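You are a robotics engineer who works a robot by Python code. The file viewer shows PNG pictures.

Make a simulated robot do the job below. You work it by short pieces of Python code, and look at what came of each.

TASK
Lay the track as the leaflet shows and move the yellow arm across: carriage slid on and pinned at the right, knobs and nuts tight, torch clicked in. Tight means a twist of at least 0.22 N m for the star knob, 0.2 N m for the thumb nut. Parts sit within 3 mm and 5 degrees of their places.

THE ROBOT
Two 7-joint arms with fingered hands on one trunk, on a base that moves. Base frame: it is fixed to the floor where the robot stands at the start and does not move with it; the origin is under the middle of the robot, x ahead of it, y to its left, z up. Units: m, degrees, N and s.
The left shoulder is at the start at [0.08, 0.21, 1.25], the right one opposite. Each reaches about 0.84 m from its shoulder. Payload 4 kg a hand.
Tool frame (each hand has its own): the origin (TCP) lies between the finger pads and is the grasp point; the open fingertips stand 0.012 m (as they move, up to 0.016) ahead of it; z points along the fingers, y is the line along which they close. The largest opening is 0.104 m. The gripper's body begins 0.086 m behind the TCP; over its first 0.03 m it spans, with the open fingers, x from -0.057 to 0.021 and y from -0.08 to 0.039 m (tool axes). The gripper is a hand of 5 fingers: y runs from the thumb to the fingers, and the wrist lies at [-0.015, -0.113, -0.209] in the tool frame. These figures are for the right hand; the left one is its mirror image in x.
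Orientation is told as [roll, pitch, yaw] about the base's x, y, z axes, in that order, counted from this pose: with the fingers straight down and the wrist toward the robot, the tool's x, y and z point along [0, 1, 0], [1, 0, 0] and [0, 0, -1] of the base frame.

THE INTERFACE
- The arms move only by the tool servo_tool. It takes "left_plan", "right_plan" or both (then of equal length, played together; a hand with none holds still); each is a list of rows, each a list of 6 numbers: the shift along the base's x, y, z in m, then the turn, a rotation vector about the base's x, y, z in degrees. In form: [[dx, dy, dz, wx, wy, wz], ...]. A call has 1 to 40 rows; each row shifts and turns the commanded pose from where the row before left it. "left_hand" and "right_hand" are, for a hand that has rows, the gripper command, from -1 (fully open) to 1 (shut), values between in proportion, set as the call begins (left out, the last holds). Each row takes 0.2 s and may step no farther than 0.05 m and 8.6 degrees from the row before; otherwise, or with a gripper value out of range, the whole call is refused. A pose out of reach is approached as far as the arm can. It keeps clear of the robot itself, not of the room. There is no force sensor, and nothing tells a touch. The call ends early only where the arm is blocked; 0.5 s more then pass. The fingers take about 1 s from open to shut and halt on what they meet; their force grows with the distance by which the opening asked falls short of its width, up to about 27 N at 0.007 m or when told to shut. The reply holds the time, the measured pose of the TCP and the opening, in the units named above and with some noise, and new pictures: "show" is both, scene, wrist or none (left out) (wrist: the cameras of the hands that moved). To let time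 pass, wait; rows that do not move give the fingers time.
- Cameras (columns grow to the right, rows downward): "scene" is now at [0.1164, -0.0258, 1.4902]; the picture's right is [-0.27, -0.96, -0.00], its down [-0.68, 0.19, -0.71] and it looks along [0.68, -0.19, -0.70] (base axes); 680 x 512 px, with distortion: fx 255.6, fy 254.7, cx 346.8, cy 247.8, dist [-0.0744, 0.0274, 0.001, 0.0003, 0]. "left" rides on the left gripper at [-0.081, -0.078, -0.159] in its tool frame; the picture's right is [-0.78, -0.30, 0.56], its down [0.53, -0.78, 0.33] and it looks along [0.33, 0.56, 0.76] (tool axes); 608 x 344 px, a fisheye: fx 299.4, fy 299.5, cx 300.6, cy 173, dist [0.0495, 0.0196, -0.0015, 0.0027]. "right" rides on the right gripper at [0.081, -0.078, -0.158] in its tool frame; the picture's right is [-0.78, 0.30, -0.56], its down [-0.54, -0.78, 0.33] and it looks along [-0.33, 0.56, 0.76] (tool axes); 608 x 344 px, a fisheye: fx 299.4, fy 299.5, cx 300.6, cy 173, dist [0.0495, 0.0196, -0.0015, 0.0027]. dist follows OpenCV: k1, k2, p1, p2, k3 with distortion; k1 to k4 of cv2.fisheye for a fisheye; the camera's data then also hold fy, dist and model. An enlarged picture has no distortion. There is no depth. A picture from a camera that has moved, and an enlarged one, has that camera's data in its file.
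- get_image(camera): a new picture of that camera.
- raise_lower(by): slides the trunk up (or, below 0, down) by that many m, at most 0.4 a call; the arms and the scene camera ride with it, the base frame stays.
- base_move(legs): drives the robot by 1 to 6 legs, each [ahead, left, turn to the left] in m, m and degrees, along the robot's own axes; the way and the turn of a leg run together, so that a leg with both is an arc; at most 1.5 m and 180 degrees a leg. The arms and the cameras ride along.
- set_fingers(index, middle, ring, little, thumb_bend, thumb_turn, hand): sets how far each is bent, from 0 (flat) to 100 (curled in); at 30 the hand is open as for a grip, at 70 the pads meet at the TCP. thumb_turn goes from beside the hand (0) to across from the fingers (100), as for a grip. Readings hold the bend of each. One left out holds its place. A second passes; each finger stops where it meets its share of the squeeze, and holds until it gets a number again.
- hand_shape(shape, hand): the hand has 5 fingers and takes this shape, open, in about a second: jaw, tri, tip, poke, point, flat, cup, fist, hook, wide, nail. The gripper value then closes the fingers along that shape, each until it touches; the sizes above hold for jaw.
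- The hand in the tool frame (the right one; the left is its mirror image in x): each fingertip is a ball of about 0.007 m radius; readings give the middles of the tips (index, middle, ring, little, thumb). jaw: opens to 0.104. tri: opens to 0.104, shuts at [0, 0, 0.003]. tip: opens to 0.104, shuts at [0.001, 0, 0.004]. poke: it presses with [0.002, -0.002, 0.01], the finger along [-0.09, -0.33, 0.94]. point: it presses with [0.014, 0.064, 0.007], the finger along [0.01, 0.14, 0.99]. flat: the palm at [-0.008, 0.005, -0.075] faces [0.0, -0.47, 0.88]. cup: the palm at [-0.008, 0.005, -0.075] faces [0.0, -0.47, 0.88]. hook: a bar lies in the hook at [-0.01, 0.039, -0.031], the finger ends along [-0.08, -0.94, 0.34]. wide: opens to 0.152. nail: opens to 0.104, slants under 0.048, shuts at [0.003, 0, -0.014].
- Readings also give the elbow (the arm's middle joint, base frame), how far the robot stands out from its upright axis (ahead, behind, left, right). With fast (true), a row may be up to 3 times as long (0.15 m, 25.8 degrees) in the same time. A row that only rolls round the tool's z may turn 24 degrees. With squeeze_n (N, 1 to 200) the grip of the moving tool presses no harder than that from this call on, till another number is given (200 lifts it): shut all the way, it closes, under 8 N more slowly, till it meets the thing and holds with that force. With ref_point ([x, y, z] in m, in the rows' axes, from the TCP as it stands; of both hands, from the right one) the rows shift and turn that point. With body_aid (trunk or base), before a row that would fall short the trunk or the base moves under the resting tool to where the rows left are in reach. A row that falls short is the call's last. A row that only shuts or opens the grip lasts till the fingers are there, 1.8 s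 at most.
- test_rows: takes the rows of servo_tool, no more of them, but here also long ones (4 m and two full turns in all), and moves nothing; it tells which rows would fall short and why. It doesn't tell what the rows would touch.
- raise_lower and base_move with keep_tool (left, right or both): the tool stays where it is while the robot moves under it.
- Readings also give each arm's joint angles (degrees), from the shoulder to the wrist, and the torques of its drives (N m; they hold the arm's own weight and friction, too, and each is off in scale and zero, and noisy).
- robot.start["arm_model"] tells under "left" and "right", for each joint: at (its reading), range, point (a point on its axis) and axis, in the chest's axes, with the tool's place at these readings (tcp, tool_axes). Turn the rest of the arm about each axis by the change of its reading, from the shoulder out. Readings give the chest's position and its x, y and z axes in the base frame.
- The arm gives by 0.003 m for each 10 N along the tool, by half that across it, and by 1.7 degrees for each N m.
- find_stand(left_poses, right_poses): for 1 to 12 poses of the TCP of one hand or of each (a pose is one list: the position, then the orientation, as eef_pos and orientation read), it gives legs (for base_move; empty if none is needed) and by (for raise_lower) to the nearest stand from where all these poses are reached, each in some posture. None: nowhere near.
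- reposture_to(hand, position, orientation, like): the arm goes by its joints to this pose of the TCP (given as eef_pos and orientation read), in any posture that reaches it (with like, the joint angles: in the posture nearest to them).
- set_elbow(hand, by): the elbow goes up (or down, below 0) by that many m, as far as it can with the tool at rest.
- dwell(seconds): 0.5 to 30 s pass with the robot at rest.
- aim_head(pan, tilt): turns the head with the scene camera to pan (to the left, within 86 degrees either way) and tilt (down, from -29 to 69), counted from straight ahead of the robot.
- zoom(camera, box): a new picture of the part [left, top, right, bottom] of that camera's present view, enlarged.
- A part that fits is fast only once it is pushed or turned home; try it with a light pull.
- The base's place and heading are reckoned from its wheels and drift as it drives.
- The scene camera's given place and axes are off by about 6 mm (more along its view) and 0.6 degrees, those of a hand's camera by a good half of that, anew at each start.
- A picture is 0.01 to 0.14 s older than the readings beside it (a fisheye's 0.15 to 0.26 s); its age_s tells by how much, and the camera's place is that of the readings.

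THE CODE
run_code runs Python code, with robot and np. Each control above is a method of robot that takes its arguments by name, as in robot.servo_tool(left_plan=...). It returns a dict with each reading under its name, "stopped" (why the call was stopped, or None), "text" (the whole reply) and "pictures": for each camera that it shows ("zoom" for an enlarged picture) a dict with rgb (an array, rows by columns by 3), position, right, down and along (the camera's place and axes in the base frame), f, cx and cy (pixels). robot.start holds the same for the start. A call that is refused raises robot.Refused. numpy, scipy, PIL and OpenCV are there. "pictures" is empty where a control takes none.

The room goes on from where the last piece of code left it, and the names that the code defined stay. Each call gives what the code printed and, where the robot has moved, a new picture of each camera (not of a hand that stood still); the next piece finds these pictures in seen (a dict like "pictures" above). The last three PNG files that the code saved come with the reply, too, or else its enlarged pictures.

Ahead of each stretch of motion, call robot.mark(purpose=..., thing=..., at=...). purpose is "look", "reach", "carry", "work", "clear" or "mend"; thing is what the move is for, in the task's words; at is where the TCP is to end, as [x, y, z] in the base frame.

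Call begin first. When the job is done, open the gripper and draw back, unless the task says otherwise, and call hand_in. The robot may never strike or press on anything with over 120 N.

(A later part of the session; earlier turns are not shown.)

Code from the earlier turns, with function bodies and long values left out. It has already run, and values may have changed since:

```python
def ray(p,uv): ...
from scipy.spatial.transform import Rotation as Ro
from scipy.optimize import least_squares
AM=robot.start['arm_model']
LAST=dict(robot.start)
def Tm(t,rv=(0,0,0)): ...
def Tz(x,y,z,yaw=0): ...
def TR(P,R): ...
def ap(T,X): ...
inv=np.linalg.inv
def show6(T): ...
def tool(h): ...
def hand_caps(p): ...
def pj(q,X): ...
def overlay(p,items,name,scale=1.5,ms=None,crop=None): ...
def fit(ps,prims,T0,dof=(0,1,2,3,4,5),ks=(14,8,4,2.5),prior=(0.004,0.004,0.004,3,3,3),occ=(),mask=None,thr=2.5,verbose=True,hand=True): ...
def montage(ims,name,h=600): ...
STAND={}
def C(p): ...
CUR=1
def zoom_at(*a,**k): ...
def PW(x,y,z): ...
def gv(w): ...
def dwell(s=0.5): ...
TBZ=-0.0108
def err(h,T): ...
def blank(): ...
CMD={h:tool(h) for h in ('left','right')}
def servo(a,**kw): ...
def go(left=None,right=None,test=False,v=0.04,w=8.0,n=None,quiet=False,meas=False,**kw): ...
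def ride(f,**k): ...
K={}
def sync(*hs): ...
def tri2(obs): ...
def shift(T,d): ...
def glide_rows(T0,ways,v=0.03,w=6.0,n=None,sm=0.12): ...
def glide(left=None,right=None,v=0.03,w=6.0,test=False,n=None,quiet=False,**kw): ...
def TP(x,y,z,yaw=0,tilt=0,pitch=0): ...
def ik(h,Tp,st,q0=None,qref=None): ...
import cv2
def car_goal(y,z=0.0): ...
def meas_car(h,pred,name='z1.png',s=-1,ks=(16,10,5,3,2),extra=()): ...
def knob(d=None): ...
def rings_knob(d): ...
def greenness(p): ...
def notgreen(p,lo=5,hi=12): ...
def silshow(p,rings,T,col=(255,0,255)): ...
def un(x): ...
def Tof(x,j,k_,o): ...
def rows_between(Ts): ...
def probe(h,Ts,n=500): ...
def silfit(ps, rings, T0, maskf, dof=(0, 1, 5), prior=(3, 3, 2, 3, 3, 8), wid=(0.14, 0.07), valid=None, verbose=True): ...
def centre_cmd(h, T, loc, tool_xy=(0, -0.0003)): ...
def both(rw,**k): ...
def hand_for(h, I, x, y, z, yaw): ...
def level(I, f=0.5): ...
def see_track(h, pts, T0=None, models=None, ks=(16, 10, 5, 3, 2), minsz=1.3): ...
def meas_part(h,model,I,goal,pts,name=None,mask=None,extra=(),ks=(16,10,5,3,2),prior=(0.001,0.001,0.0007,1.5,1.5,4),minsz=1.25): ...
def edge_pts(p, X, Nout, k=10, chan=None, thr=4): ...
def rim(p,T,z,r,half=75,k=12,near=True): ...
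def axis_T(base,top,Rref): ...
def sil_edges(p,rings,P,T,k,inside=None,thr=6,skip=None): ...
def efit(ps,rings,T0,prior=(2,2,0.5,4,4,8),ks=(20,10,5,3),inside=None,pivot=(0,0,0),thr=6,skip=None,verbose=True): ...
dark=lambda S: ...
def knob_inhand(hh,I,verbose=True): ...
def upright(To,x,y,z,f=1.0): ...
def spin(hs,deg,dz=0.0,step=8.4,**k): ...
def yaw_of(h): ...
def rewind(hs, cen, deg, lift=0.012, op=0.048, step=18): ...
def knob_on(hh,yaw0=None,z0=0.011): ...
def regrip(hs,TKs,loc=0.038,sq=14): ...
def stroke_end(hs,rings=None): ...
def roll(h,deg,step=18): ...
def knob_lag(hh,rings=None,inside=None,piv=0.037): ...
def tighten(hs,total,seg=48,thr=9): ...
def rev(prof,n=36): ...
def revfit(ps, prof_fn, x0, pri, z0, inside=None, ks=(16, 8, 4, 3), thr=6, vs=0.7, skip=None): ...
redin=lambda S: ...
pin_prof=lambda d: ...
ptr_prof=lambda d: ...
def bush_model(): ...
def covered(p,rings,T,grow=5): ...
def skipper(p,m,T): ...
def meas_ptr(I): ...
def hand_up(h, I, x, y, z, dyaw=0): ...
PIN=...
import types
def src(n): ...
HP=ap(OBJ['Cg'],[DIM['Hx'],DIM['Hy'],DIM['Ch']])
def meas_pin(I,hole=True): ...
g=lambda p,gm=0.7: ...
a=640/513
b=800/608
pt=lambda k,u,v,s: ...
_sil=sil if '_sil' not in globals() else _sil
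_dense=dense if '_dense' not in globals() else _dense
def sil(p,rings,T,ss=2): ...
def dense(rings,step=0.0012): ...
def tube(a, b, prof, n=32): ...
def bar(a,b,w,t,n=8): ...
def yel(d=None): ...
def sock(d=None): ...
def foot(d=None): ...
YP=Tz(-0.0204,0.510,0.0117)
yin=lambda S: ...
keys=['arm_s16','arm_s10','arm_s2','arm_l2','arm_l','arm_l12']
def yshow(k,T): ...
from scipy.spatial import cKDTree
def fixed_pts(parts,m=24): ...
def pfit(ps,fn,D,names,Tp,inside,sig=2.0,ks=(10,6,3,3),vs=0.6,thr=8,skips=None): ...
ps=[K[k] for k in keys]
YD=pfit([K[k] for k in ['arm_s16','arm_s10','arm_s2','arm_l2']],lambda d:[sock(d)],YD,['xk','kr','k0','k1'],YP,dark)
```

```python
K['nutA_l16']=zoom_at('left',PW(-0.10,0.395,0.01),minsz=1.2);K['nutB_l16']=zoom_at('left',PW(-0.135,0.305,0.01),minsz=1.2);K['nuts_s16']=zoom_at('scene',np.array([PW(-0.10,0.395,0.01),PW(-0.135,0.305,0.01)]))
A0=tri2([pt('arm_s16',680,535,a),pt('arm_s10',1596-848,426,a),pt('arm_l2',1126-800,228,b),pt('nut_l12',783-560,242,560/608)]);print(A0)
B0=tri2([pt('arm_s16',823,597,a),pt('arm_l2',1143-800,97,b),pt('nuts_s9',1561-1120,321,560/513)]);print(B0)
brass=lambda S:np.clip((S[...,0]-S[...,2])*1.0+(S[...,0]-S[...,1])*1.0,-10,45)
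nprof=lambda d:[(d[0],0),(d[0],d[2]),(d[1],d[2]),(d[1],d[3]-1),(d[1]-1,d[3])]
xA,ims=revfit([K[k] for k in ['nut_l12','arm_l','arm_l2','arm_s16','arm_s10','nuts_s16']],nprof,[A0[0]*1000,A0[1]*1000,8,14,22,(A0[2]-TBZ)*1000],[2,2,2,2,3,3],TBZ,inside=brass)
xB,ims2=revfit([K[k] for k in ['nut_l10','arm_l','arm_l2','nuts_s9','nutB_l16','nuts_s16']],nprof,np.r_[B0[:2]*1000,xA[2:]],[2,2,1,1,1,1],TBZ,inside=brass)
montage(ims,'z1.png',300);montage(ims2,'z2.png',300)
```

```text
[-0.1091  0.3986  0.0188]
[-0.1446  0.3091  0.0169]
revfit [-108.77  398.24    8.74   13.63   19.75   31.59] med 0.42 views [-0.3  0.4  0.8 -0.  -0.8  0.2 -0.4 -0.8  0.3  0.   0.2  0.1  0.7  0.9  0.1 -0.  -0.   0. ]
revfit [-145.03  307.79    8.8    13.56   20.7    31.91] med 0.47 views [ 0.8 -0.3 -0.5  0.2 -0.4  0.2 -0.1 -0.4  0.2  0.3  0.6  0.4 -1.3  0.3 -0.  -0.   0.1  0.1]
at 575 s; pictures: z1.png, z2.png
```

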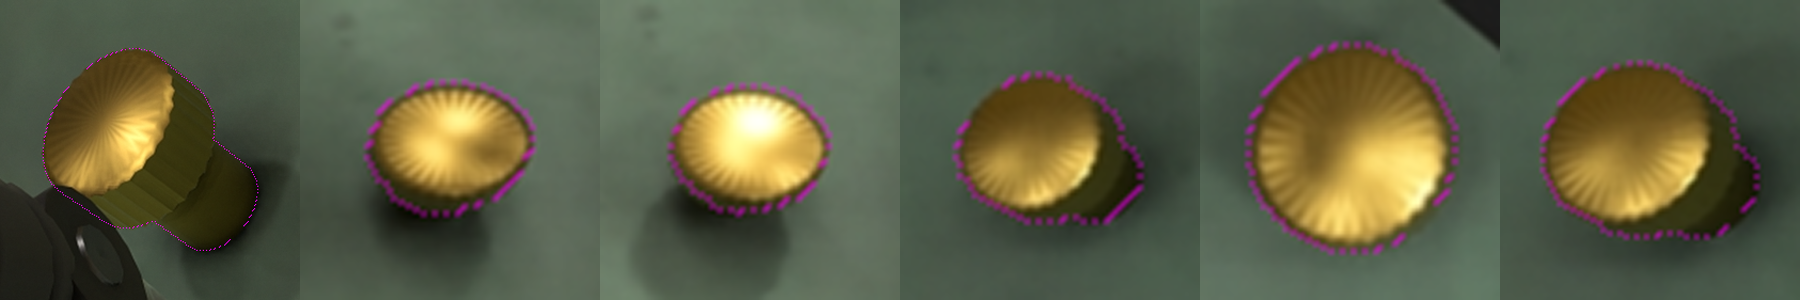

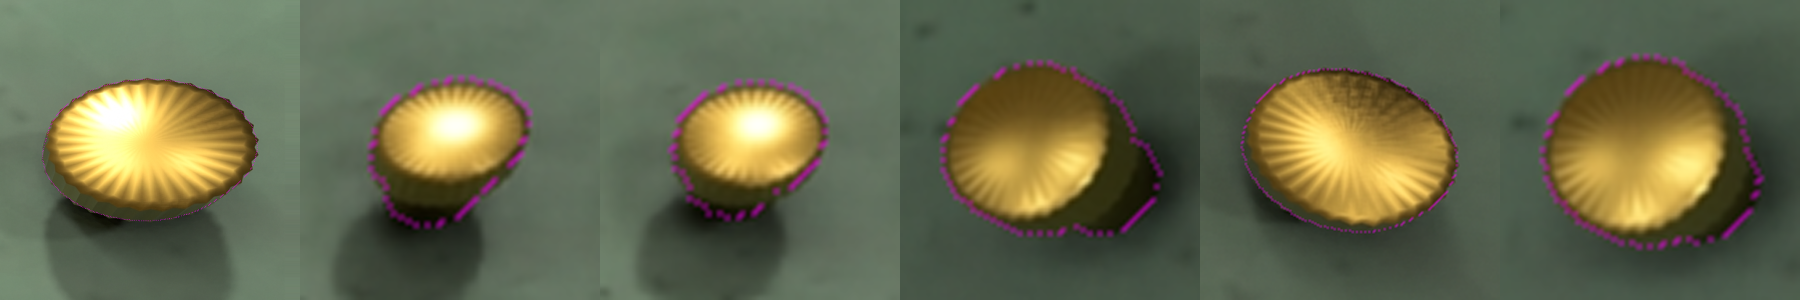

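```python
Tr=tool('right')
K['hand_r']=zoom_at('right',ap(Tr,[[0,0.05,-0.05],[0,-0.05,-0.05],[0,0,0.01],[0,0.03,-0.09]]))
K['hand_s']=zoom_at('scene',ap(Tr,[[0,0.05,-0.05],[0.08,-0.1,-0.17],[0,0,0.01],[-0.05,-0.13,-0.21]]))
K['handl_s']=zoom_at('scene',ap(tool('left'),[[0,0.05,-0.05],[-0.08,-0.1,-0.17],[0,0,0.01],[0.05,-0.13,-0.21]]))
K['hand_T']=Tr;K['handl_T']=tool('left');K['hand_tips']=LAST['right_fingertips'];K['handl_tips']=LAST['left_fingertips']
print(LAST['left_fingertips'],LAST['left_bend'])
try: print([(np.round(ap(inv(Tr),a_),3),np.round(ap(inv(Tr),b_),3),r) for a_,b_,r in hand_caps(K['hand_r'])][:16])
except Exception as e: print(e)
montage([g(K['hand_r'],0.55)],'z1.png',1000);montage([g(K['hand_s'],0.6),g(K['handl_s'],0.6)],'z2.png',680)
```

```text
[[-0.0088, 0.03, 0.0038], [0.0087, 0.0298, 0.0042], [0.0256, -0.0069, -0.0553], [0.0363, -0.008, -0.0624], [0.0, -0.0314, 0.0032]] [52.0, 52.0, 95.0, 96.0, 52.0, 100.0]
[(array([ 0.092,  0.368, -0.067]), array([ 0.08 ,  0.356, -0.104]), 0.0105), (array([ 0.08 ,  0.356, -0.104]), array([ 0.089,  0.373, -0.153]), 0.013), (array([ 0.079,  0.379, -0.066]), array([ 0.066,  0.367, -0.103]), 0.0105), (array([ 0.066,  0.367, -0.103]), array([ 0.076,  0.383, -0.152]), 0.013), (array([ 0.086,  0.42 , -0.125]), array([ 0.059,  0.387, -0.132]), 0.0105), (array([ 0.059,  0.387, -0.132]), array([ 0.062,  0.394, -0.152]), 0.013), (array([ 0.078,  0.427, -0.132]), array([ 0.048,  0.395, -0.136]), 0.0105), (array([ 0.048,  0.395, -0.136]), array([ 0.05 ,  0.404, -0.151]), 0.013), (array([ 0.123,  0.422, -0.068]), array([ 0.132,  0.436, -0.115]), 0.012), (array([ 0.132,  0.436, -0.115]), array([ 0.126,  0.431, -0.171]), 0.02), (array([ 0.078,  0.398, -0.16 ]), array([ 0.156,  0.499, -0.279]), 0.047), (array([0.008, 0.014, 0.004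]), array([ 0.007,  0.042, -0.033]), 0.0105), (array([ 0.007,  0.042, -0.033]), array([ 0.006,  0.028, -0.082]), 0.013), (array([-0.009,  0.011,  0.004]), array([-0.01 ,  0.041, -0.033]), 0.0105), (array([-0.01 ,  0.041, -0.033]), array([-0.011,  0.028, -0.082]), 0.013), (array([-0.026, -0.005, -0.065]), array([-0.027,  0.036, -0.067]), 0.0105)]
at 575 s; pictures: z1.png, z2.png
```

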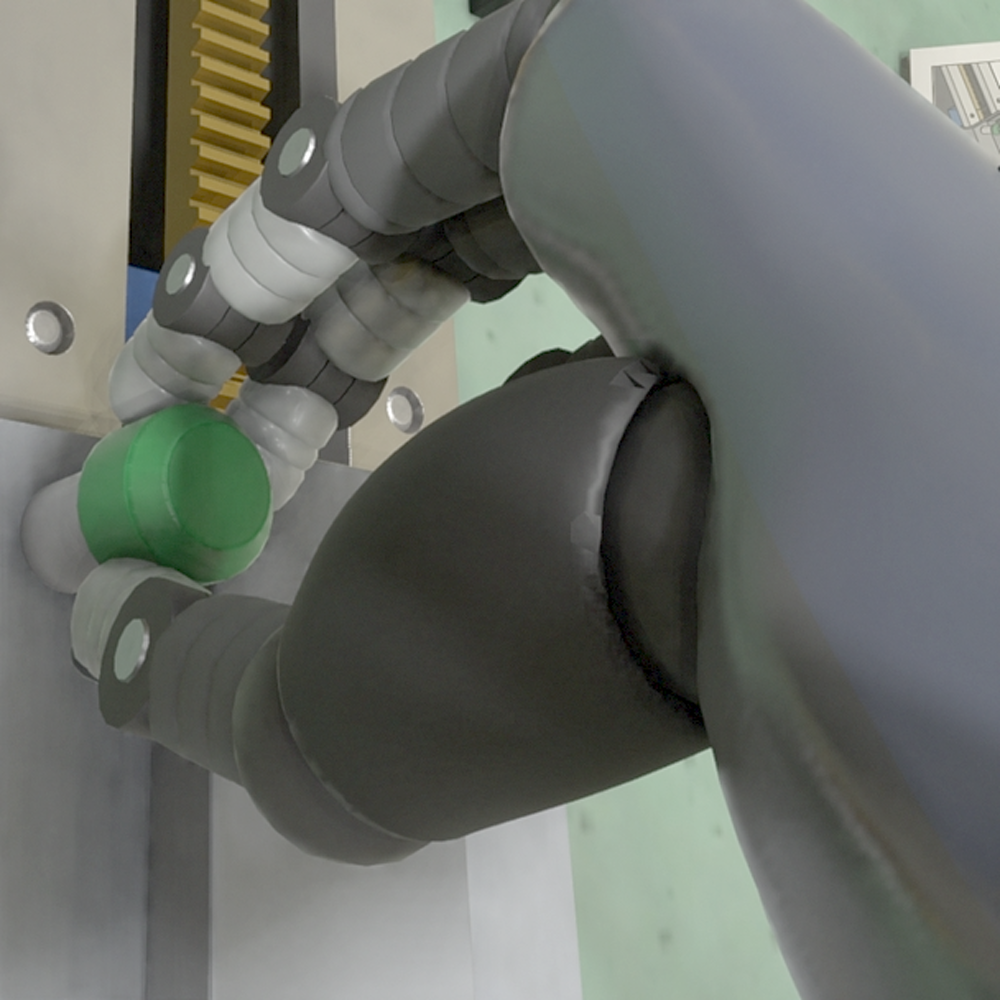

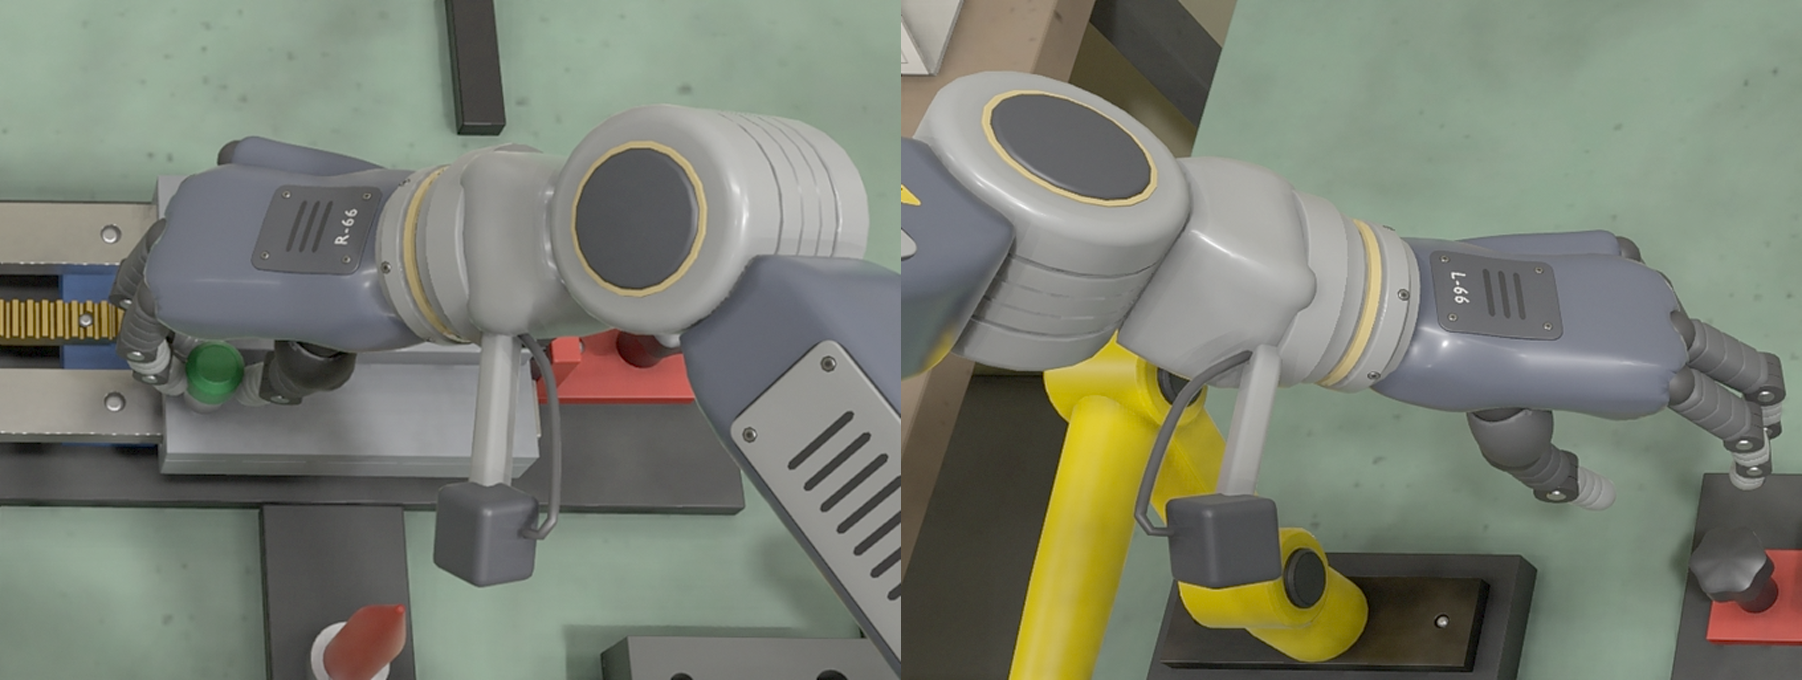

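```python
s1=1000/608;s2=680/513;Tp=inv(STAND[CUR])@K['hand_T'];Tl=inv(STAND[CUR])@K['handl_T']
for n,u1,u2 in (('PIP',(297,150),(135,356)),('DIP',(180,273),(151,378)),('IP',(131,650),(285,399))):
    print(n,(ap(inv(Tp),tri2([pt('hand_r',*u1,s1),pt('hand_s',*u2,s2)]))*1000).round(1))
def ontool(k,u,v,s,T,x):
    p,uv=pt(k,u,v,s);q=C(p);d=ray(q,np.array([uv],float))[0];o=ap(inv(T),np.array(q['position']));d=d@T[:3,:3];return (o+d*(x-o[0])/d[0])*1000
for n,u,x in (('PIP',(1744-901,446),-0.0155),('DIP',(1753-901,472),-0.0155),('IP',(1556-901,494),-0.009),('tip',(1598-901,492),0)): print('left',n,ontool('handl_s',*u,s2,K['handl_T'],x).round(1))
def HM(op=0.0,tri=True):
    # right hand, tool frame: capsules; op = half gap between the tips' balls
    ty=op+0.007;e=op-0.007
    cs=[]
    for x in ((0.007,-0.010) if tri else (0.007,)):
        tp=np.array([x if tri else 0.002,ty,0.004]);dip=np.array([x,0.024+0.72*e,-0.011-0.1*e]);pip=np.array([x,0.034+0.5*e,-0.033-0.1*e]);mcp=np.array([x,0.026,-0.074])
        cs+=[(tp,dip,0.0078),(dip,pip,0.009),(pip,mcp,0.0105)]
    for x in ((-0.027,-0.043) if tri else (-0.010,-0.027,-0.043)):
        cs+=[(np.array([x,0.024,-0.076]),np.array([x,0.006,-0.036]),0.0105),(np.array([x,0.006,-0.036]),np.array([x,-0.014,-0.048]),0.010)]
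    tp=np.array([0,-ty,0.0035]);ip=np.array([0,-0.033-0.8*e,-0.016-0.15*e]);tm=np.array([0,-0.04-0.45*e,-0.045]);tb=np.array([0,-0.030,-0.095])
    cs+=[(tp,ip,0.009),(ip,tm,0.011),(tm+[0,0,-0.012],tb,0.018)]
    for x in (0.005,-0.012,-0.028,-0.042): cs+=[(np.array([x,0.024,-0.080]),np.array([x*0.7-0.004,-0.035,-0.125]),0.016)]
    cs+=[(np.array([-0.015,-0.05,-0.132]),np.array([-0.015,-0.113,-0.209]),0.040)]
    cs+=[(np.array([0.0,-0.075,-0.175]),np.array([0.084,-0.088,-0.175]),0.010),(np.array([0.085,-0.085,-0.168]),np.array([0.085,-0.085,-0.168]),0.019)]
    return cs
def hmshow(p,T,cs,mir=1):
    im=g(p,0.6)
    for a_,b_,r in cs:
        a_=a_*[mir,1,1];b_=b_*[mir,1,1];u=b_-a_;L=np.linalg.norm(u)
        if L<1e-6: u=np.array([0,0,1e-4]);L=1e-4
        prof=[(r*np.sin(t),-r*np.cos(t)/L) for t in np.linspace(0.1,np.pi/2,5)]+[(r*np.cos(t),1+r*np.sin(t)/L) for t in np.linspace(0,1.47,5)]
        R_=tube(a_,a_+u,prof,16)
        if (((ap(T,np.concatenate(R_))-p['position'])@np.array(p['along']))<0.02).any(): continue
        im=silshow(dict(p,rgb=im),R_,T)
    return im
montage([hmshow(K['hand_r'],K['hand_T'],HM(0.008)[:13])],'z1.png',800)
montage([hmshow(K['hand_s'],K['hand_T'],HM(0.008)),hmshow(K['handl_s'],K['handl_T'],HM(0.0235),-1)],'z2.png',680)
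```

```text
PIP [ 18.6  30.2 -34.1]
DIP [ 16.6  21.7 -10.5]
IP [  9.9 -28.5 -20.1]
left PIP [-15.5  39.8 -29.2]
left DIP [-15.5  36.3  -7.3]
left IP [ -9.  -38.7 -19.2]
left tip [  0.  -29.5   3.1]
at 575 s; pictures: z1.png, z2.png
```

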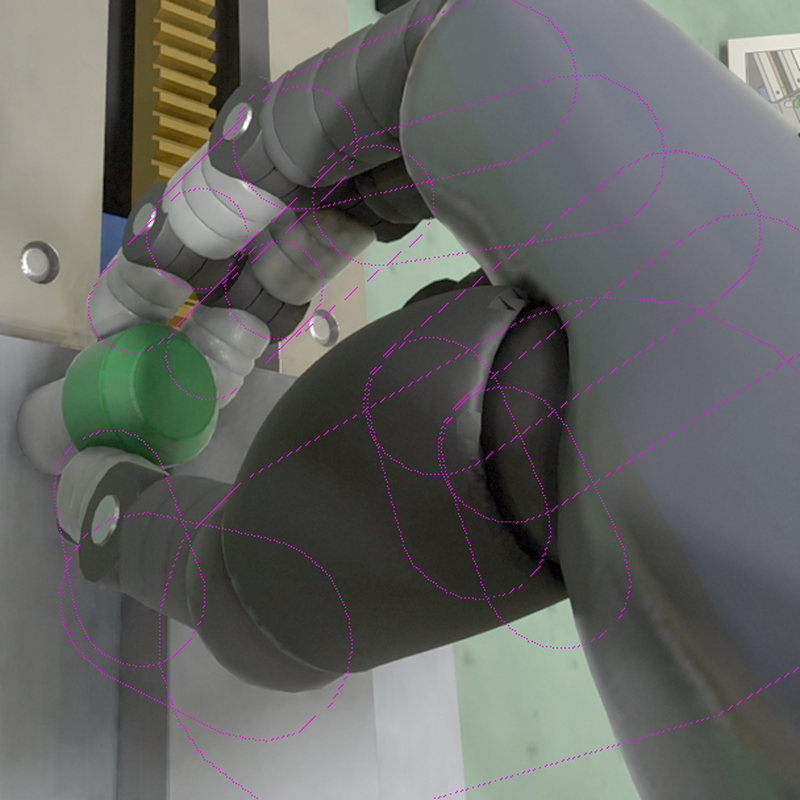

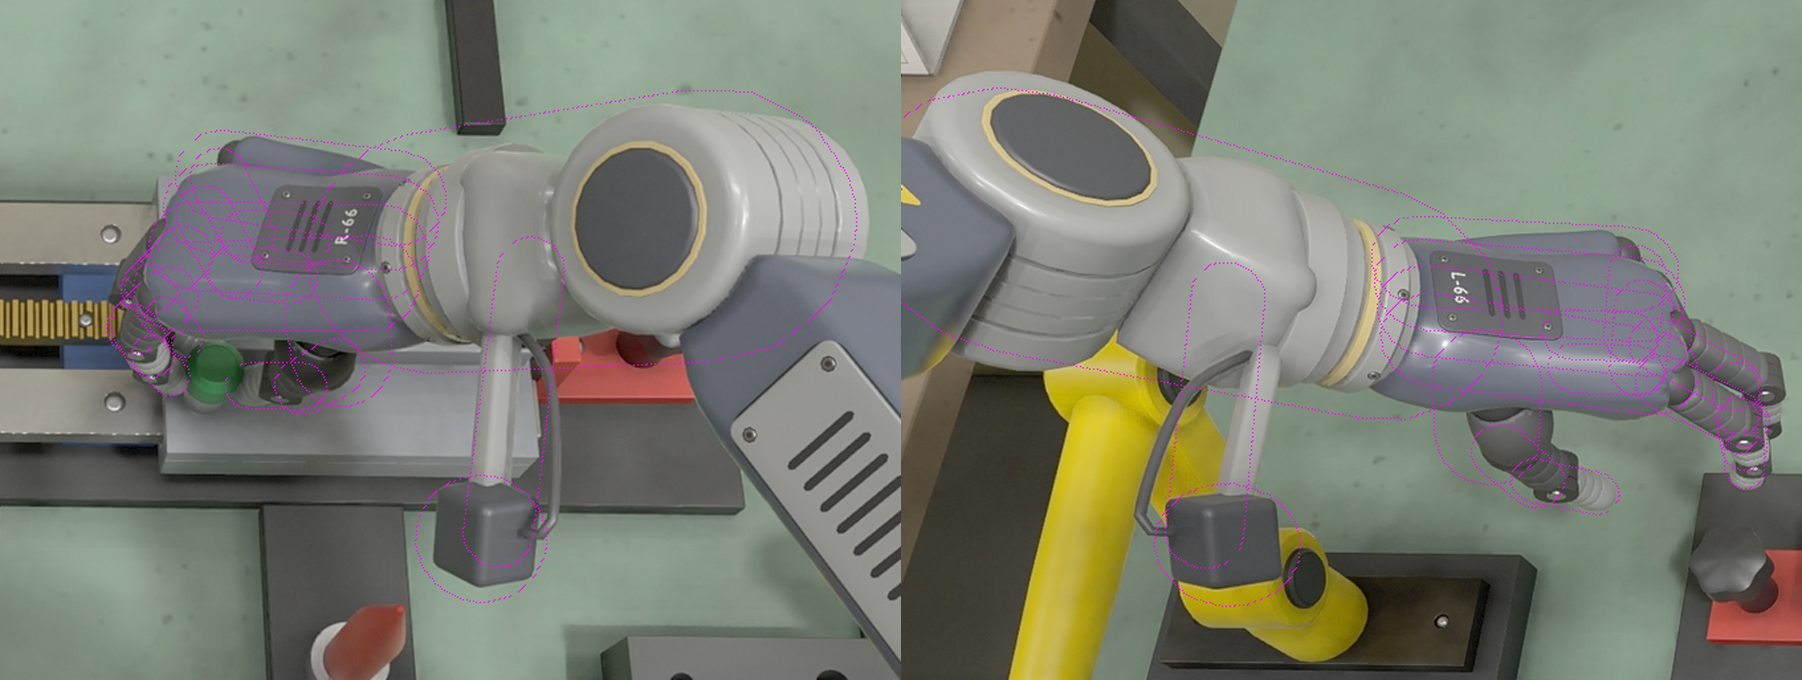

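```python
def HM(ty=0.0205,tri=False):
    e=(ty-0.013)/0.017;et=(ty-0.0178)/0.0136;cs=[];A=np.array
    for x in ((0.009,-0.009) if tri else (0.003,)):
        xx=x if tri else 0.007
        tp=A([x,ty,0.004]);dip=A([(x+xx)/2,0.022+0.014*e,-0.0105+0.0035*e]);pip=A([xx,0.030+0.010*e,-0.034+0.005*e]);mcp=A([x*0.7 if tri else 0.006,0.024,-0.070])
        cs+=[('tip',tp,dip,0.0075),('mid',dip,pip,0.009),('prox',pip,mcp,0.0105)]
    for x in ((-0.027,-0.043) if tri else (-0.010,-0.027,-0.043)):
        cs+=[('curl',A([x,0.024,-0.076]),A([x,0.008,-0.038]),0.0105),('curl',A([x,0.008,-0.038]),A([x,-0.014,-0.046]),0.010)]
    tp=A([0,-ty,0.0035]);ip=A([0,-0.0285-0.0105*et,-0.020]);tm=A([0,-0.028-0.006*et,-0.052]);tb=A([0,-0.026,-0.095])
    cs+=[('ttip',tp,ip,0.0085),('tmid',ip,tm,0.011),('tbase',tm+[0,0,-0.004],tb,0.018)]
    for x in (0.007,-0.012,-0.028,-0.042): cs+=[('palm',A([x,0.024,-0.080]),A([x*0.7-0.002,-0.035,-0.122]),0.016)]
    cs+=[('wrist',A([-0.015,-0.055,-0.138]),A([-0.015,-0.113,-0.209]),0.040)]
    cs+=[('cam',A([0.0,-0.078,-0.172]),A([0.084,-0.086,-0.170]),0.009),('cam',A([0.085,-0.085,-0.168]),A([0.085,-0.085,-0.168]),0.019)]
    return cs
def spheres(cs,hh):
    S=[];N=[]
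    for n,a_,b_,r in cs:
        m=max(2,int(np.linalg.norm(a_-b_)/0.004))
        for f in np.linspace(0,1,m): S.append(np.r_[(a_+(b_-a_)*f)*[1 if hh=='right' else -1,1,1],r]);N.append(n)
    return np.array(S),np.array(N)
def boxpts(lo,hi,s=0.002):
    G=np.stack(np.meshgrid(*[np.linspace(l,u,max(2,int((u-l)/s)+1)) for l,u in zip(lo,hi)],indexing='ij'),-1).reshape(-1,3)
    return G[(np.isclose(G,lo)|np.isclose(G,hi)).any(1)]
def solid(a_,b_,r): return _dense(tube(a_,b_,[(0.0005,0),(r,0),(r,1),(0.0005,1)],24),0.002)
def yelpts():
    d=YD;return np.concatenate([dense(yel(),0.002),solid((0,-0.025,d['zs']),(0,0.025,d['zs']),0.0145),solid((0,-d['sl'],d['zs']),(0,d['sl'],d['zs']),d['sr']),solid((d['xe'],-0.024,d['ze']),(d['xe'],0.024,d['ze']),0.013),solid((d['xe'],-d['el'],d['ze']),(d['xe'],d['el'],d['ze']),d['er']),
       solid((d['xk'],0,d['k0']),(d['xk'],0,d['k1']),d['kr']),boxpts((0.06,-0.014,0.153),(0.092,0.014,0.184)),boxpts((-d['fw'],-d['fl'],0),(d['fw'],d['fl'],d['ft']))])
YG=Tz(-0.0007,-0.1701,0.0597)
OB={'yel':ap(YG,yelpts()),'pin':solid((HP[0],HP[1],0.0445),(HP[0],HP[1],0.081),0.0115),'ptr':solid((-0.1412,-0.1702,0),(-0.1412,-0.1702,0.103),0.01),
 'knob':np.concatenate([solid((0,s*0.305,0.01),(0,s*0.305,0.053),0.018) for s in(-1,1)]+[boxpts((-0.024,s*0.26-0.006,0),(0.024,s*0.26+0.006,0.052)) for s in(-1,1)]),
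 'torch':np.concatenate([solid((-0.149,-0.435,0),(-0.149,-0.435,0.165),0.016),boxpts((-0.135,-0.45,0),(-0.11,-0.42,0.115))]),'car':boxpts((-0.063,-0.245,0.016),(0.062,-0.095,0.0445),0.003)}
OT={k:cKDTree(v) for k,v in OB.items()}
def hclear(hh,Tp,ty=0.026,tri=False,OT_=None):
    S,N=spheres(HM(ty,tri),hh);X=ap(Tp,S[:,:3]);best=(9,'','')
    for k,t in (OT_ or OT).items():
        d=t.query(X)[0]-S[:,3];i=d.argmin()
        if d[i]<best[0]: best=(d[i],N[i],k)
    return round(best[0]*1000,1),str(best[1]),best[2]
R0=TR([0,0,0],np.array([[0,1,0],[1,0,0],[0,0,-1.]]).T)
def nutT(x,y,z,psi,th,off=(0.002,0,0.004),hh='right'):
    s=1 if hh=='right' else -1
    return Tz(x,y,z,psi)@Tm([0,0,0],np.radians([s*th,0,0]))@R0@Tm(-np.array(off)*[s,1,1])
for th in (0,15,25,35,45,55):
    print('lean',th,' '.join('%d:%s'%(p_,'%.0f%s/%s'%(c_[0],c_[1],c_[2][0]) if c_[0]<6 else '%.0f'%c_[0]) for p_ in range(-75,196,15) for c_ in [hclear('right',nutT(-0.0007,-0.2281,0.094,p_,th),0.0245)]))
```

```text
lean 0 -75:-38wrist/y -60:-31wrist/y -45:-20wrist/y -30:-6wrist/y -15:8 0:18 15:14 30:5prox/y 45:-3prox/y 60:-9prox/y 75:-10prox/y 90:-10prox/y 105:-8prox/y 120:-14palm/y 135:-15palm/y 150:-12palm/y 165:-10curl/y 180:-23wrist/y 195:-37wrist/y
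lean 15 -75:-35wrist/y -60:-18wrist/y -45:2wrist/y -30:18 -15:18 0:18 15:18 30:14 45:5prox/y 60:-4prox/y 75:-9prox/y 90:-10prox/y 105:-10prox/y 120:-15palm/y 135:-15palm/y 150:-19wrist/y 165:-38wrist/y 180:-39wrist/y 195:-39wrist/y
lean 25 -75:-36wrist/y -60:-14wrist/y -45:11 -30:17 -15:18 0:18 15:17 30:16 45:8 60:1prox/y 75:-7mid/y 90:-10prox/y 105:-9prox/y 120:-15palm/y 135:-15palm/y 150:-34wrist/y 165:-39wrist/y 180:-39wrist/y 195:-34wrist/y
lean 35 -75:-39wrist/y -60:-14wrist/y -45:15 -30:17 -15:17 0:17 15:17 30:17 45:10 60:3mid/y 75:-5prox/y 90:-10prox/y 105:-10prox/y 120:-14palm/y 135:-16wrist/y 150:-28wrist/y 165:-30wrist/y 180:-21wrist/y 195:-17tbase/y
lean 45 -75:-37wrist/y -60:2wrist/y -45:15 -30:17 -15:17 0:17 15:17 30:17 45:12 60:4mid/y 75:-2mid/y 90:-10prox/y 105:-10prox/y 120:-10prox/y 135:-15palm/y 150:-15palm/y 165:-15palm/y 180:-18tbase/y 195:-17tbase/y
lean 55 -75:-8cam/y -60:10 -45:15 -30:16 -15:16 0:5wrist/t 15:16 30:16 45:13 60:6 75:-0mid/y 90:-7mid/y 105:-9prox/y 120:-10prox/y 135:-10palm/y 150:-15palm/y 165:-15palm/y 180:-15palm/y 195:-17tbase/y
at 575 s; pictures: none, as the robot has not moved
```

```python
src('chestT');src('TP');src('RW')
def armT(Ty,pit,xl=-0.002,dz=0.0,yaw=-90):
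    zl=YD['ze']+(YD['zk']-YD['ze'])*(YD['xe']-xl)/(YD['xe']-YD['xk']-0.012)
    return Ty@Tm([xl,0,zl+dz])@Tm([0,0,0],np.radians([-pit,0,0]))@Tz(0,0,0,yaw)@R0@Tm([0,0,-0.002])
def show_ik(hh,Tp,st,q0=None):
    q,e,el,d=ik(hh,Tp,st,q0);print('  ',hh,'q',q.round(0).tolist(),'e %.1f'%e,'elbow',el.round(2).tolist(),'d %.3f'%d);return q
qL=LAST['left_joint angles'];qR=LAST['right_joint angles'];print(qL,qR)
for pit in (0,15,30):
    print('pit',pit)
    for st,Ty in (((-0.40,0.12,0,1.46),YP),((-0.40,0.12,0,1.46),Tz(0,0,0.09)@YP),((-0.40,-0.17,0,1.46),YG),((-0.40,-0.17,0,1.46),Tz(0,0,0.05)@YG)):
        show_ik('left',armT(Ty,pit),st,qL)
print('nut B');
for psi in (0,20,45): show_ik('right',nutT(-0.145,0.308,TBZ+0.026,psi,35),(-0.40,0.12,0,1.46),qR)
print('nut A')
for psi in (0,30,60,90): show_ik('left',nutT(-0.1088,0.398,TBZ+0.026,psi,35,hh='left'),(-0.40,-0.17,0,1.46),qL)
print('screw')
for psi in (-50,0,55): show_ik('right',nutT(0,-0.228,0.094,psi,35),(-0.40,-0.17,0,1.46),qR)
print(robot.start.keys())
blank()
```

```text
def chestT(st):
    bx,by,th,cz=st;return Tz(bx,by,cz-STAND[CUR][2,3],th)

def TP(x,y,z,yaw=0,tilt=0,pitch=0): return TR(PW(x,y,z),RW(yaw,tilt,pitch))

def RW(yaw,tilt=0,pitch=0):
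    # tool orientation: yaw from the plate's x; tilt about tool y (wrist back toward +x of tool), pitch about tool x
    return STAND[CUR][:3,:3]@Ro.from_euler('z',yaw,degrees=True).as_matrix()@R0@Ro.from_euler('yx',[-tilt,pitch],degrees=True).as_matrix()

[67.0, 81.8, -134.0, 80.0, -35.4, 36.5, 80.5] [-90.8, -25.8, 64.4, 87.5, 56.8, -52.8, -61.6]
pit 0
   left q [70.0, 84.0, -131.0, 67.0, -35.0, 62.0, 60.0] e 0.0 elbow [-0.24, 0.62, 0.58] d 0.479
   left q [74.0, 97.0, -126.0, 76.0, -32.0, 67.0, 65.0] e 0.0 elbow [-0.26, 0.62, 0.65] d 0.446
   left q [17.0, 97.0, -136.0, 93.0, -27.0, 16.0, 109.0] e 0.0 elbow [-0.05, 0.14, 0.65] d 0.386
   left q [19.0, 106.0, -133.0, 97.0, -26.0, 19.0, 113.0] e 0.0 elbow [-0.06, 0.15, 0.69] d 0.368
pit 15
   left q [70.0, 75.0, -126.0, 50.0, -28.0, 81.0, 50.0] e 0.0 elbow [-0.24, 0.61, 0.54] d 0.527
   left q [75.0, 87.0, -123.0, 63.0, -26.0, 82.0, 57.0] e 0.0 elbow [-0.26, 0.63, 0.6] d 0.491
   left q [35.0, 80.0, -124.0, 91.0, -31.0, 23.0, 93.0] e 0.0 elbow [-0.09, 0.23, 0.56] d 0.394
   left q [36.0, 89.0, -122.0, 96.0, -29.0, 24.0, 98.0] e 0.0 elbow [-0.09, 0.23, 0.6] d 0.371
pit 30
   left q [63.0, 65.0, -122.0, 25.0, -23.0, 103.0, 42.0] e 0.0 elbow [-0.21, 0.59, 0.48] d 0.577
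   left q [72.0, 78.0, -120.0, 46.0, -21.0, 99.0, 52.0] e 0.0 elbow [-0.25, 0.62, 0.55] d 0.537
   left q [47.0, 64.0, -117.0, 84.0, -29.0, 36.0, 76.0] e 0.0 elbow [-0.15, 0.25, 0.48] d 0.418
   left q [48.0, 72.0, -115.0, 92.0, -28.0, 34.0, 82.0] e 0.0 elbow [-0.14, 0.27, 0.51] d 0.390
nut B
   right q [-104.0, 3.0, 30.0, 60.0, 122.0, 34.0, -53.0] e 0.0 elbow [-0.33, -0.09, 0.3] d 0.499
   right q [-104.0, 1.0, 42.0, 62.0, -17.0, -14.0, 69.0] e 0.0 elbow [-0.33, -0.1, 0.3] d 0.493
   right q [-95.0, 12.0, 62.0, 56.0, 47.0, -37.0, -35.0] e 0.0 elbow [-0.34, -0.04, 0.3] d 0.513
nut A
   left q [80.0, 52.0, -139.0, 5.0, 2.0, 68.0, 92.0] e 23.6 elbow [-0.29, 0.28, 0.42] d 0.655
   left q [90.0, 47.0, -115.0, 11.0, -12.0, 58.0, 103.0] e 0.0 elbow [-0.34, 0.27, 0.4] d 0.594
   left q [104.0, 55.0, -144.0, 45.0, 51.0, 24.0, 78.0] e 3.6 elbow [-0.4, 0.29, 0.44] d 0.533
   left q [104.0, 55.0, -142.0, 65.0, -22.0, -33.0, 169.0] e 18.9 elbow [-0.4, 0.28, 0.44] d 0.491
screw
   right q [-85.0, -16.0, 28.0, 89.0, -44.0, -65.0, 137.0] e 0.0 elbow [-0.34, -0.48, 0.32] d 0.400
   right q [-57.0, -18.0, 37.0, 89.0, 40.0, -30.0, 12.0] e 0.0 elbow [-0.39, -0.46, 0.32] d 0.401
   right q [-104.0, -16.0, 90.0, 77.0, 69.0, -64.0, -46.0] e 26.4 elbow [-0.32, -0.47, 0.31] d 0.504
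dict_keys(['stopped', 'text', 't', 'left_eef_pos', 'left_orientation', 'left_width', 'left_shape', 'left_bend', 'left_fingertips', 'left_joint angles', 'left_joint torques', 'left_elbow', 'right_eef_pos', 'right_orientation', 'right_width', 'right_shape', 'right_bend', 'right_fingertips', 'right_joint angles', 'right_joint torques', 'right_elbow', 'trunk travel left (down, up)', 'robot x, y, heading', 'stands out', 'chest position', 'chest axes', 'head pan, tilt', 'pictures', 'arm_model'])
at 575 s; pictures: z0.png
```

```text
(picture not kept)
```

```python
R04=R0.copy() if R0.shape==(4,4) else R04;R0=R04[:3,:3].copy()
def nutT(x,y,z,psi,th,off=(0.002,0,0.004),hh='right'):
    s=1 if hh=='right' else -1
    return Tz(x,y,z,psi)@Tm([0,0,0],np.radians([s*th,0,0]))@R04@Tm(-np.array(off)*[s,1,1])
def armT(Ty,pit,xl=-0.002,dz=0.0,yaw=-90):
    zl=YD['ze']+(YD['zk']-YD['ze'])*(YD['xe']-xl)/(YD['xe']-YD['xk']-0.012)
    return Ty@Tm([xl,0,zl+dz])@Tm([0,0,0],np.radians([-pit,0,0]))@Tz(0,0,0,yaw)@R04@Tm([0,0,-0.002])
new='a b c g pt ps keys Tp Tl Tr s1 s2 bar tube foot solid src brass OB OT HM HP YG YP A0 B0 z p im W sock yel yin spheres boxpts HOLE PINS PS_ ref To Tc Tw H1 q k u v s n x xA xB ims nprof pfit YD z1 z2 qL qR st th'.split()
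import dis
def gl(co):
    out={i.argval for i in dis.get_instructions(co) if i.opname=='LOAD_GLOBAL'}
    for c_ in co.co_consts:
        if isinstance(c_,types.CodeType): out|=gl(c_)
    return out
for n_,f_ in list(globals().items()):
    if isinstance(f_,types.FunctionType) and f_.__globals__ is globals():
        u_=gl(f_.__code__)&set(new)
        if u_: print(n_,u_,end='; ')
print();print(show6(inv(STAND[CUR])@TP(0,0,0.1,30)),LAST['trunk travel left (down, up)'],LAST['stands out'])
S_=lambda T:STAND[CUR]@T
probe('left',[S_(up_) for up_ in [Tz(0,-0.1,0.09)@armT(YP,0),Tz(0,0,0.06)@armT(YP,0),armT(YP,0),Tz(0,0,0.1)@armT(YP,0),Tz(0,0,0.05)@armT(YG,0),armT(YG,0)]])
for psi in (0,20,40):
    probe('right',[shift(CMD['right'],[0,0,0.06]),S_(nutT(-0.13,0.15,0.12,psi,35)),S_(nutT(-0.145,0.308,0.06,psi,35)),S_(nutT(-0.145,0.308,TBZ+0.026,psi,35))])
blank()
```

```text
arcpt {'u'}; meas_pin {'PINS', 'HOLE', 'HP'}; yel {'bar', 'YD', 'tube'}; sock {'YD', 'tube'}; foot {'YD'}; yshow {'sock', 'foot', 'yel'}; ontool {'pt'}; hmshow {'g', 'tube'}; solid {'tube'}; yelpts {'solid', 'yel', 'YD', 'boxpts'}; hclear {'HM', 'OT', 'spheres'}; armT {'YD'}; 
[0.0, 0.0, 100.0, 180.0, 0.0, 120.0] [-0.835, 0.005] [0.471, 0.27, 0.553, 0.42]
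left left hand would fall short: row 6 (row 6: the arm would meet the other arm; short by 0.024 m and 0.0 degrees; the last pose is in reach with the trunk moved by -0.05 m; with body_aid the robot looks for a place from which the rows are in reach)
left 
right every row is in reach
right 
right every row is in reach
right 
right every row is in reach
right
at 575 s; pictures: scene, z0.png
```

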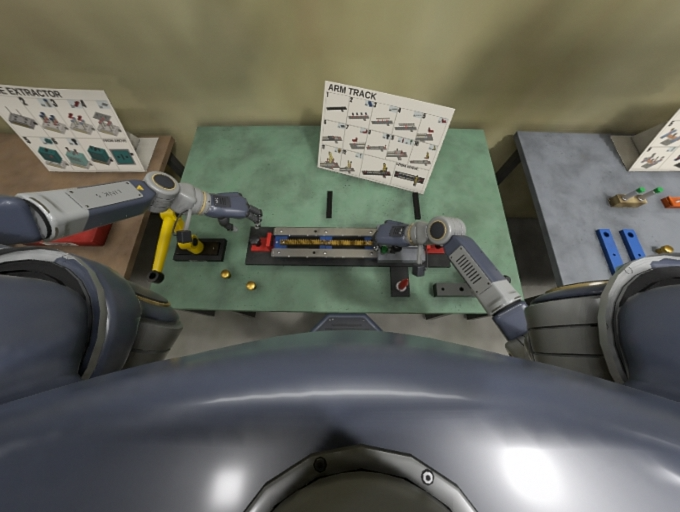

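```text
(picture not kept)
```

```python
h='right'
robot.mark(purpose='clear',thing='lock pin',at=shift(CMD[h],[0,0,0.055])[:3,3].tolist())
r=servo({'right_plan':[[0.]*6]},right_hand=gv(0.034))
go(right=[shift(CMD[h],[0,0,0.02]),shift(CMD[h],[-0.004,0.006,0.055])],v=0.02)
r=ride(robot.hand_shape,shape='tip',hand='right')
print(LAST['right_fingertips'],LAST['right_width'])
Tw=STAND[CUR]@Tz(HP[0],HP[1],HP[2]);p=zoom_at(h,PW(HP[0],HP[1],0.06),minsz=1.3);z=zoom_at('scene',PW(HP[0],HP[1],0.06))
Tq=efit([p,z],rev(PIN),Tw,prior=(1,1,2,2,2,0.01),ks=(14,8,4,3),thr=3);print(show6(inv(STAND[CUR])@Tq))
montage([silshow(dict(p,rgb=g(p)),rev(PIN),Tq),silshow(dict(z,rgb=g(z)),rev(PIN),Tq)],'z1.png',600)
```

```text
right t 577.8 err [-0.97, -0.92, -0.9, -0.0, 0.11, -0.22] w 0.0339 q [-89.7, -27.4, 65.2, 98.1, 53.5, -59.7, -53.4] elbow [-0.341, -0.357, 0.339]
stopped None base [0.3192, -0.3919, -18.9] chest z 1.4603
[[0.001, 0.059, 0.0012], [-0.0086, -0.004, -0.0475], [-0.0252, -0.0073, -0.0557], [-0.0354, -0.008, -0.0621], [0.0, -0.0601, 0.0019]] 0.1039
efit [103, 47] med 0.52 moved [-0.5  -0.56  0.9   0.01 -0.43 -0.  ]
[-39.13, -110.52, 45.02, 0.01, -0.43, -0.0]
at 580 s; pictures: scene, right, z1.png
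```

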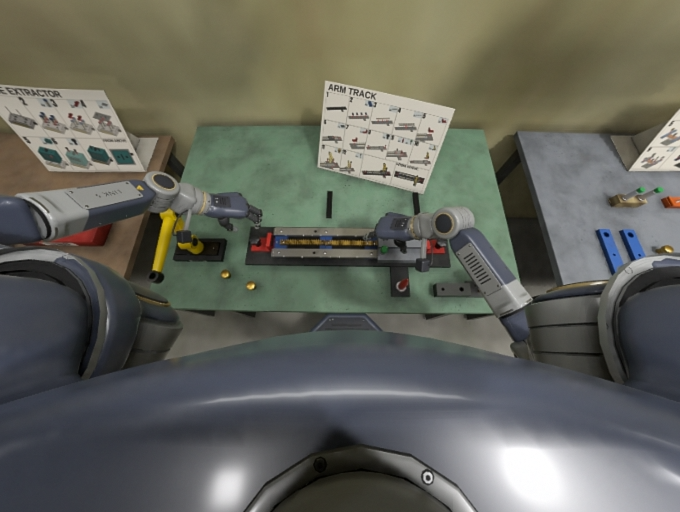

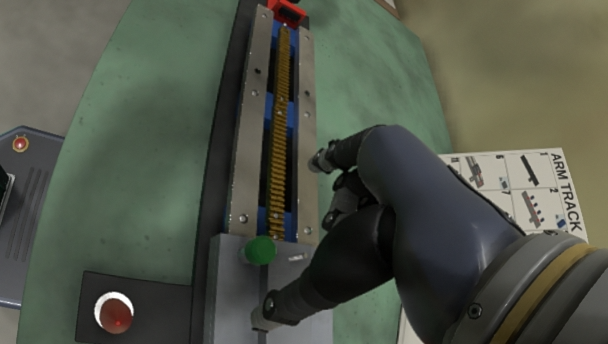

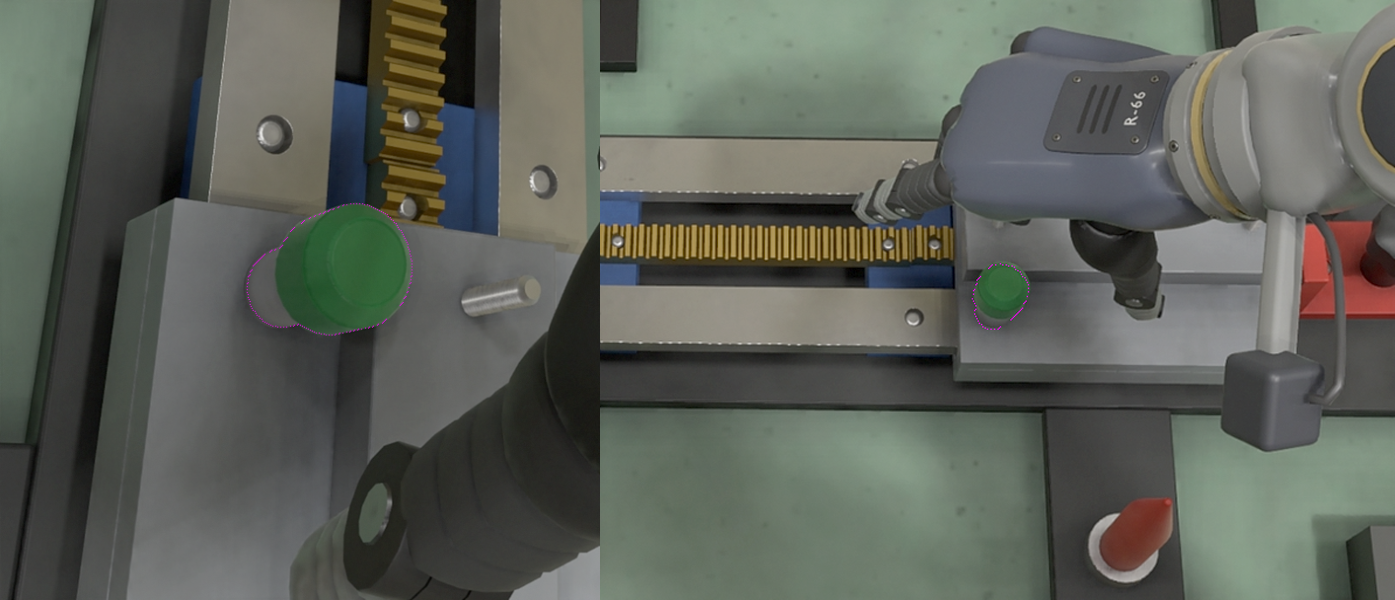

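```python
sync('left','right')
NB=xB[:2]/1000;NA=xA[:2]/1000
NUT=[(0.0088,0),(0.0088,0.020),(0.0135,0.020),(0.0135,0.031),(0.0125,0.032)]
WL=[S_(Tz(0,-0.12,0.045)@armT(YP,0,yaw=-82)),S_(Tz(0,-0.03,0.052)@armT(YP,0)),S_(Tz(0,0,0.042)@armT(YP,0))]
WR=[S_(nutT(-0.09,0.08,0.135,45,15)),S_(nutT(-0.135,0.25,0.095,25,30)),S_(nutT(NB[0],NB[1],TBZ+0.026+0.028,20,35))]
OTP={'yel':cKDTree(ap(YP,yelpts()))}
def pathclear(hh,W,ty,tri,OT_,v=0.03,w=6):
    T=CMD[hh].copy();out=[]
    for r_ in glide_rows(CMD[hh],W,v,w,None):
        T=TR(T[:3,3]+r_[:3],Ro.from_rotvec(r_[3:],degrees=True).as_matrix()@T[:3,:3]);out.append(hclear(hh,inv(STAND[CUR])@T,ty,tri,OT_))
    return min(out)
print(pathclear('left',WL,0.037,True,OTP))
robot.mark(purpose='reach',thing='yellow arm',at=WL[-1][:3,3].tolist())
if glide(left=WL,right=WR,v=0.035,w=7,left_hand=gv(0.056),right_hand=gv(0.042)):
    dwell();print(err('left',CMD['left']),err('right',CMD['right']),LAST['right_fingertips'],LAST['left_fingertips'])
```

```text
(np.float64(24.2), 'ttip', 'yel')
left 16 rows t 584.1 err [-1.12, -1.95, 0.54, 0.2, -0.2, 0.3] w 0.0547 q [71.4, 84.8, -125.5, 44.8, -35.5, 83.5, 49.5] elbow [-0.244, 0.499, 0.582]
right 16 rows t 584.1 err [1.17, 0.52, 0.94, 0.07, -0.19, 0.2] w 0.0426 q [-90.7, 22.8, 36.1, 46.4, -29.0, -17.2, 66.7] elbow [-0.338, -0.106, 0.314]
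[-0.14 -2.03  0.14  0.2  -0.2   0.4 ] [ 1.2   0.75  0.94  0.03 -0.09  0.2 ] [[-0.0005, 0.028, 0.0036], [-0.0086, -0.004, -0.0475], [-0.0247, -0.007, -0.0552], [-0.0354, -0.008, -0.0621], [0.0004, -0.0281, 0.0034]] [[-0.0098, 0.0351, 0.0036], [0.0088, 0.0355, 0.0041], [0.0256, -0.0069, -0.0553], [0.0363, -0.008, -0.0624], [-0.0002, -0.0363, 0.0032]]
at 585 s; pictures: scene, right, left
```

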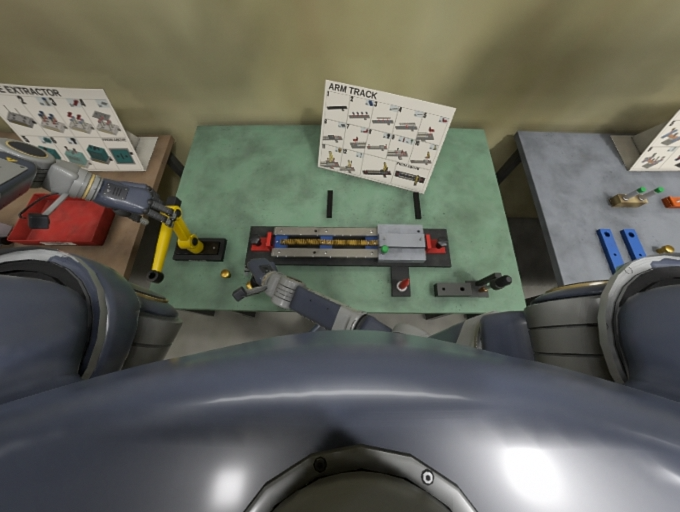

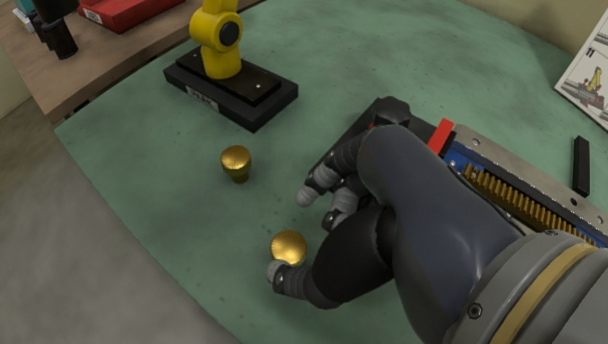

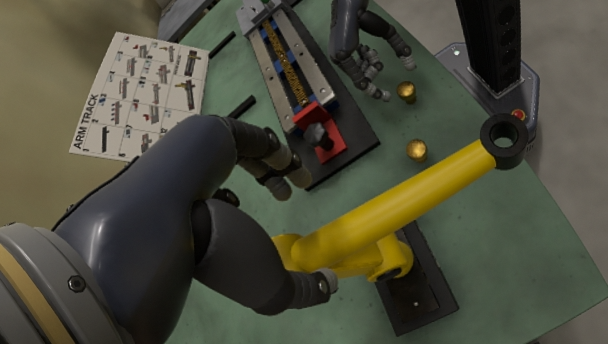

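```python
K['torch_s17']=zoom_at('scene',np.array([PW(-0.15,-0.435,0.17),PW(-0.15,-0.435,0),PW(-0.10,-0.435,0)]))
K['car_s17']=zoom_at('scene',PW(0,-0.17,0.05))
Tw=STAND[CUR]@YP
K['arm_l17']=pl=zoom_at('left',ap(Tw,[[-0.15,0,0.17],[0.05,0,0.18],[0,0.07,0]]));K['arm_r17']=pr_=zoom_at('right',ap(Tw,[[0,-0.08,0],[0,0.08,0],[0,0,0.07]]));K['arm_s17']=pz=zoom_at('scene',ap(Tw,[[-0.15,0,0.17],[0.07,0,0.18],[0,-0.07,0]]))
def handmask(p,hh,ty,tri,grow=0.004):
    S,N=spheres(HM(ty,tri),hh);q=C(p);X=ap(tool(hh),S[:,:3]);dz=(X-q['position'])@np.array(q['along']);m=np.zeros(p['rgb'].shape[:2],np.uint8)
    for x_,d_,r_,n_ in zip(X,dz,S[:,3],N):
        if d_<0.03 or (n_ in('cam','wrist') and np.linalg.norm(q['position']-tool(hh)[:3,3])<0.21): continue
        u_=pj(q,x_[None])[0]
        if abs(u_).max()<5000: cv2.circle(m,(int(u_[0]),int(u_[1])),int((r_+grow)*p['f']/d_),1,-1)
    return m
def tyof(hh): t=LAST[hh+'_fingertips'];return (t[0][1]-t[4][1])/2
Tl=efit([pl],yel(),Tw,inside=yin,pivot=(0,0,0.16),prior=(3,3,2,1,1,1),ks=(14,8,4,3),skip=skipper(pl,handmask(pl,'left',tyof('left'),True),Tw));print(show6(inv(STAND[CUR])@Tl))
Tf=fit([pr_],foot(),Tw,ks=(10,5,3),prior=(0.003,0.003,0.002,0.3,0.3,1),occ=[(Tw,[('occ',(-0.023,-0.025,0.008),(0.023,0.025,0.09))])]);print(show6(inv(STAND[CUR])@Tf))
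Tn=STAND[CUR]@Tz(NB[0],NB[1],TBZ);pn=zoom_at('right',ap(Tn,[0,0,0.025]),minsz=1.2);pn2=zoom_at('left',ap(Tn,[0,0,0.025]))
Tn1=efit([pn],rev(NUT),Tn,inside=brass,prior=(3,3,0.3,0.1,0.1,0.01),ks=(30,15,6,3),skip=skipper(pn,handmask(pn,'right',tyof('right'),False,0.002),Tn));print(show6(inv(STAND[CUR])@Tn1))
Tn2=efit([pn2],rev(NUT),Tn,inside=brass,prior=(3,3,0.3,0.1,0.1,0.01),ks=(14,8,4,3));print(show6(inv(STAND[CUR])@Tn2))
montage([overlay(dict(pl,rgb=silshow(dict(pl,rgb=silshow(pl,yel(),Tl)),sock(),Tl,(0,255,255))),[(foot(),Tl)],None),overlay(dict(pr_,rgb=silshow(dict(pr_,rgb=g(pr_)),yel(),Tf)),[(foot(),Tf)],None)],'z1.png',750)
montage([silshow(pn,rev(NUT),Tn1),silshow(pn2,rev(NUT),Tn2),g(K['torch_s17'],0.6)],'z2.png',520)
```

```text
efit [249] med 0.51 moved [ 1.63 -0.31 -0.9   0.04  0.78 -0.23]
[-20.96, 509.8, 10.82, 0.04, 0.78, -0.23]
fit [('right', 86, 0.07)] sd [0.32, 0.42, 0.35, 0.09, 0.13, 0.09] moved [-2.06, -1.08, 1.85, 0.26, 0.09, 0.03]
[-22.46, 508.92, 13.55, 0.26, 0.09, 0.03]
efit [42] med 0.75 moved [-0.99  0.84  0.01 -0.01 -0.01 -0.  ]
[-146.02, 308.64, -10.79, -0.01, -0.01, -0.0]
efit [96] med 0.48 moved [ 0.    0.18 -0.   -0.02  0.07  0.  ]
[-145.03, 307.97, -10.8, -0.02, 0.07, -0.0]
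at 585 s; pictures: z1.png, z2.png
```

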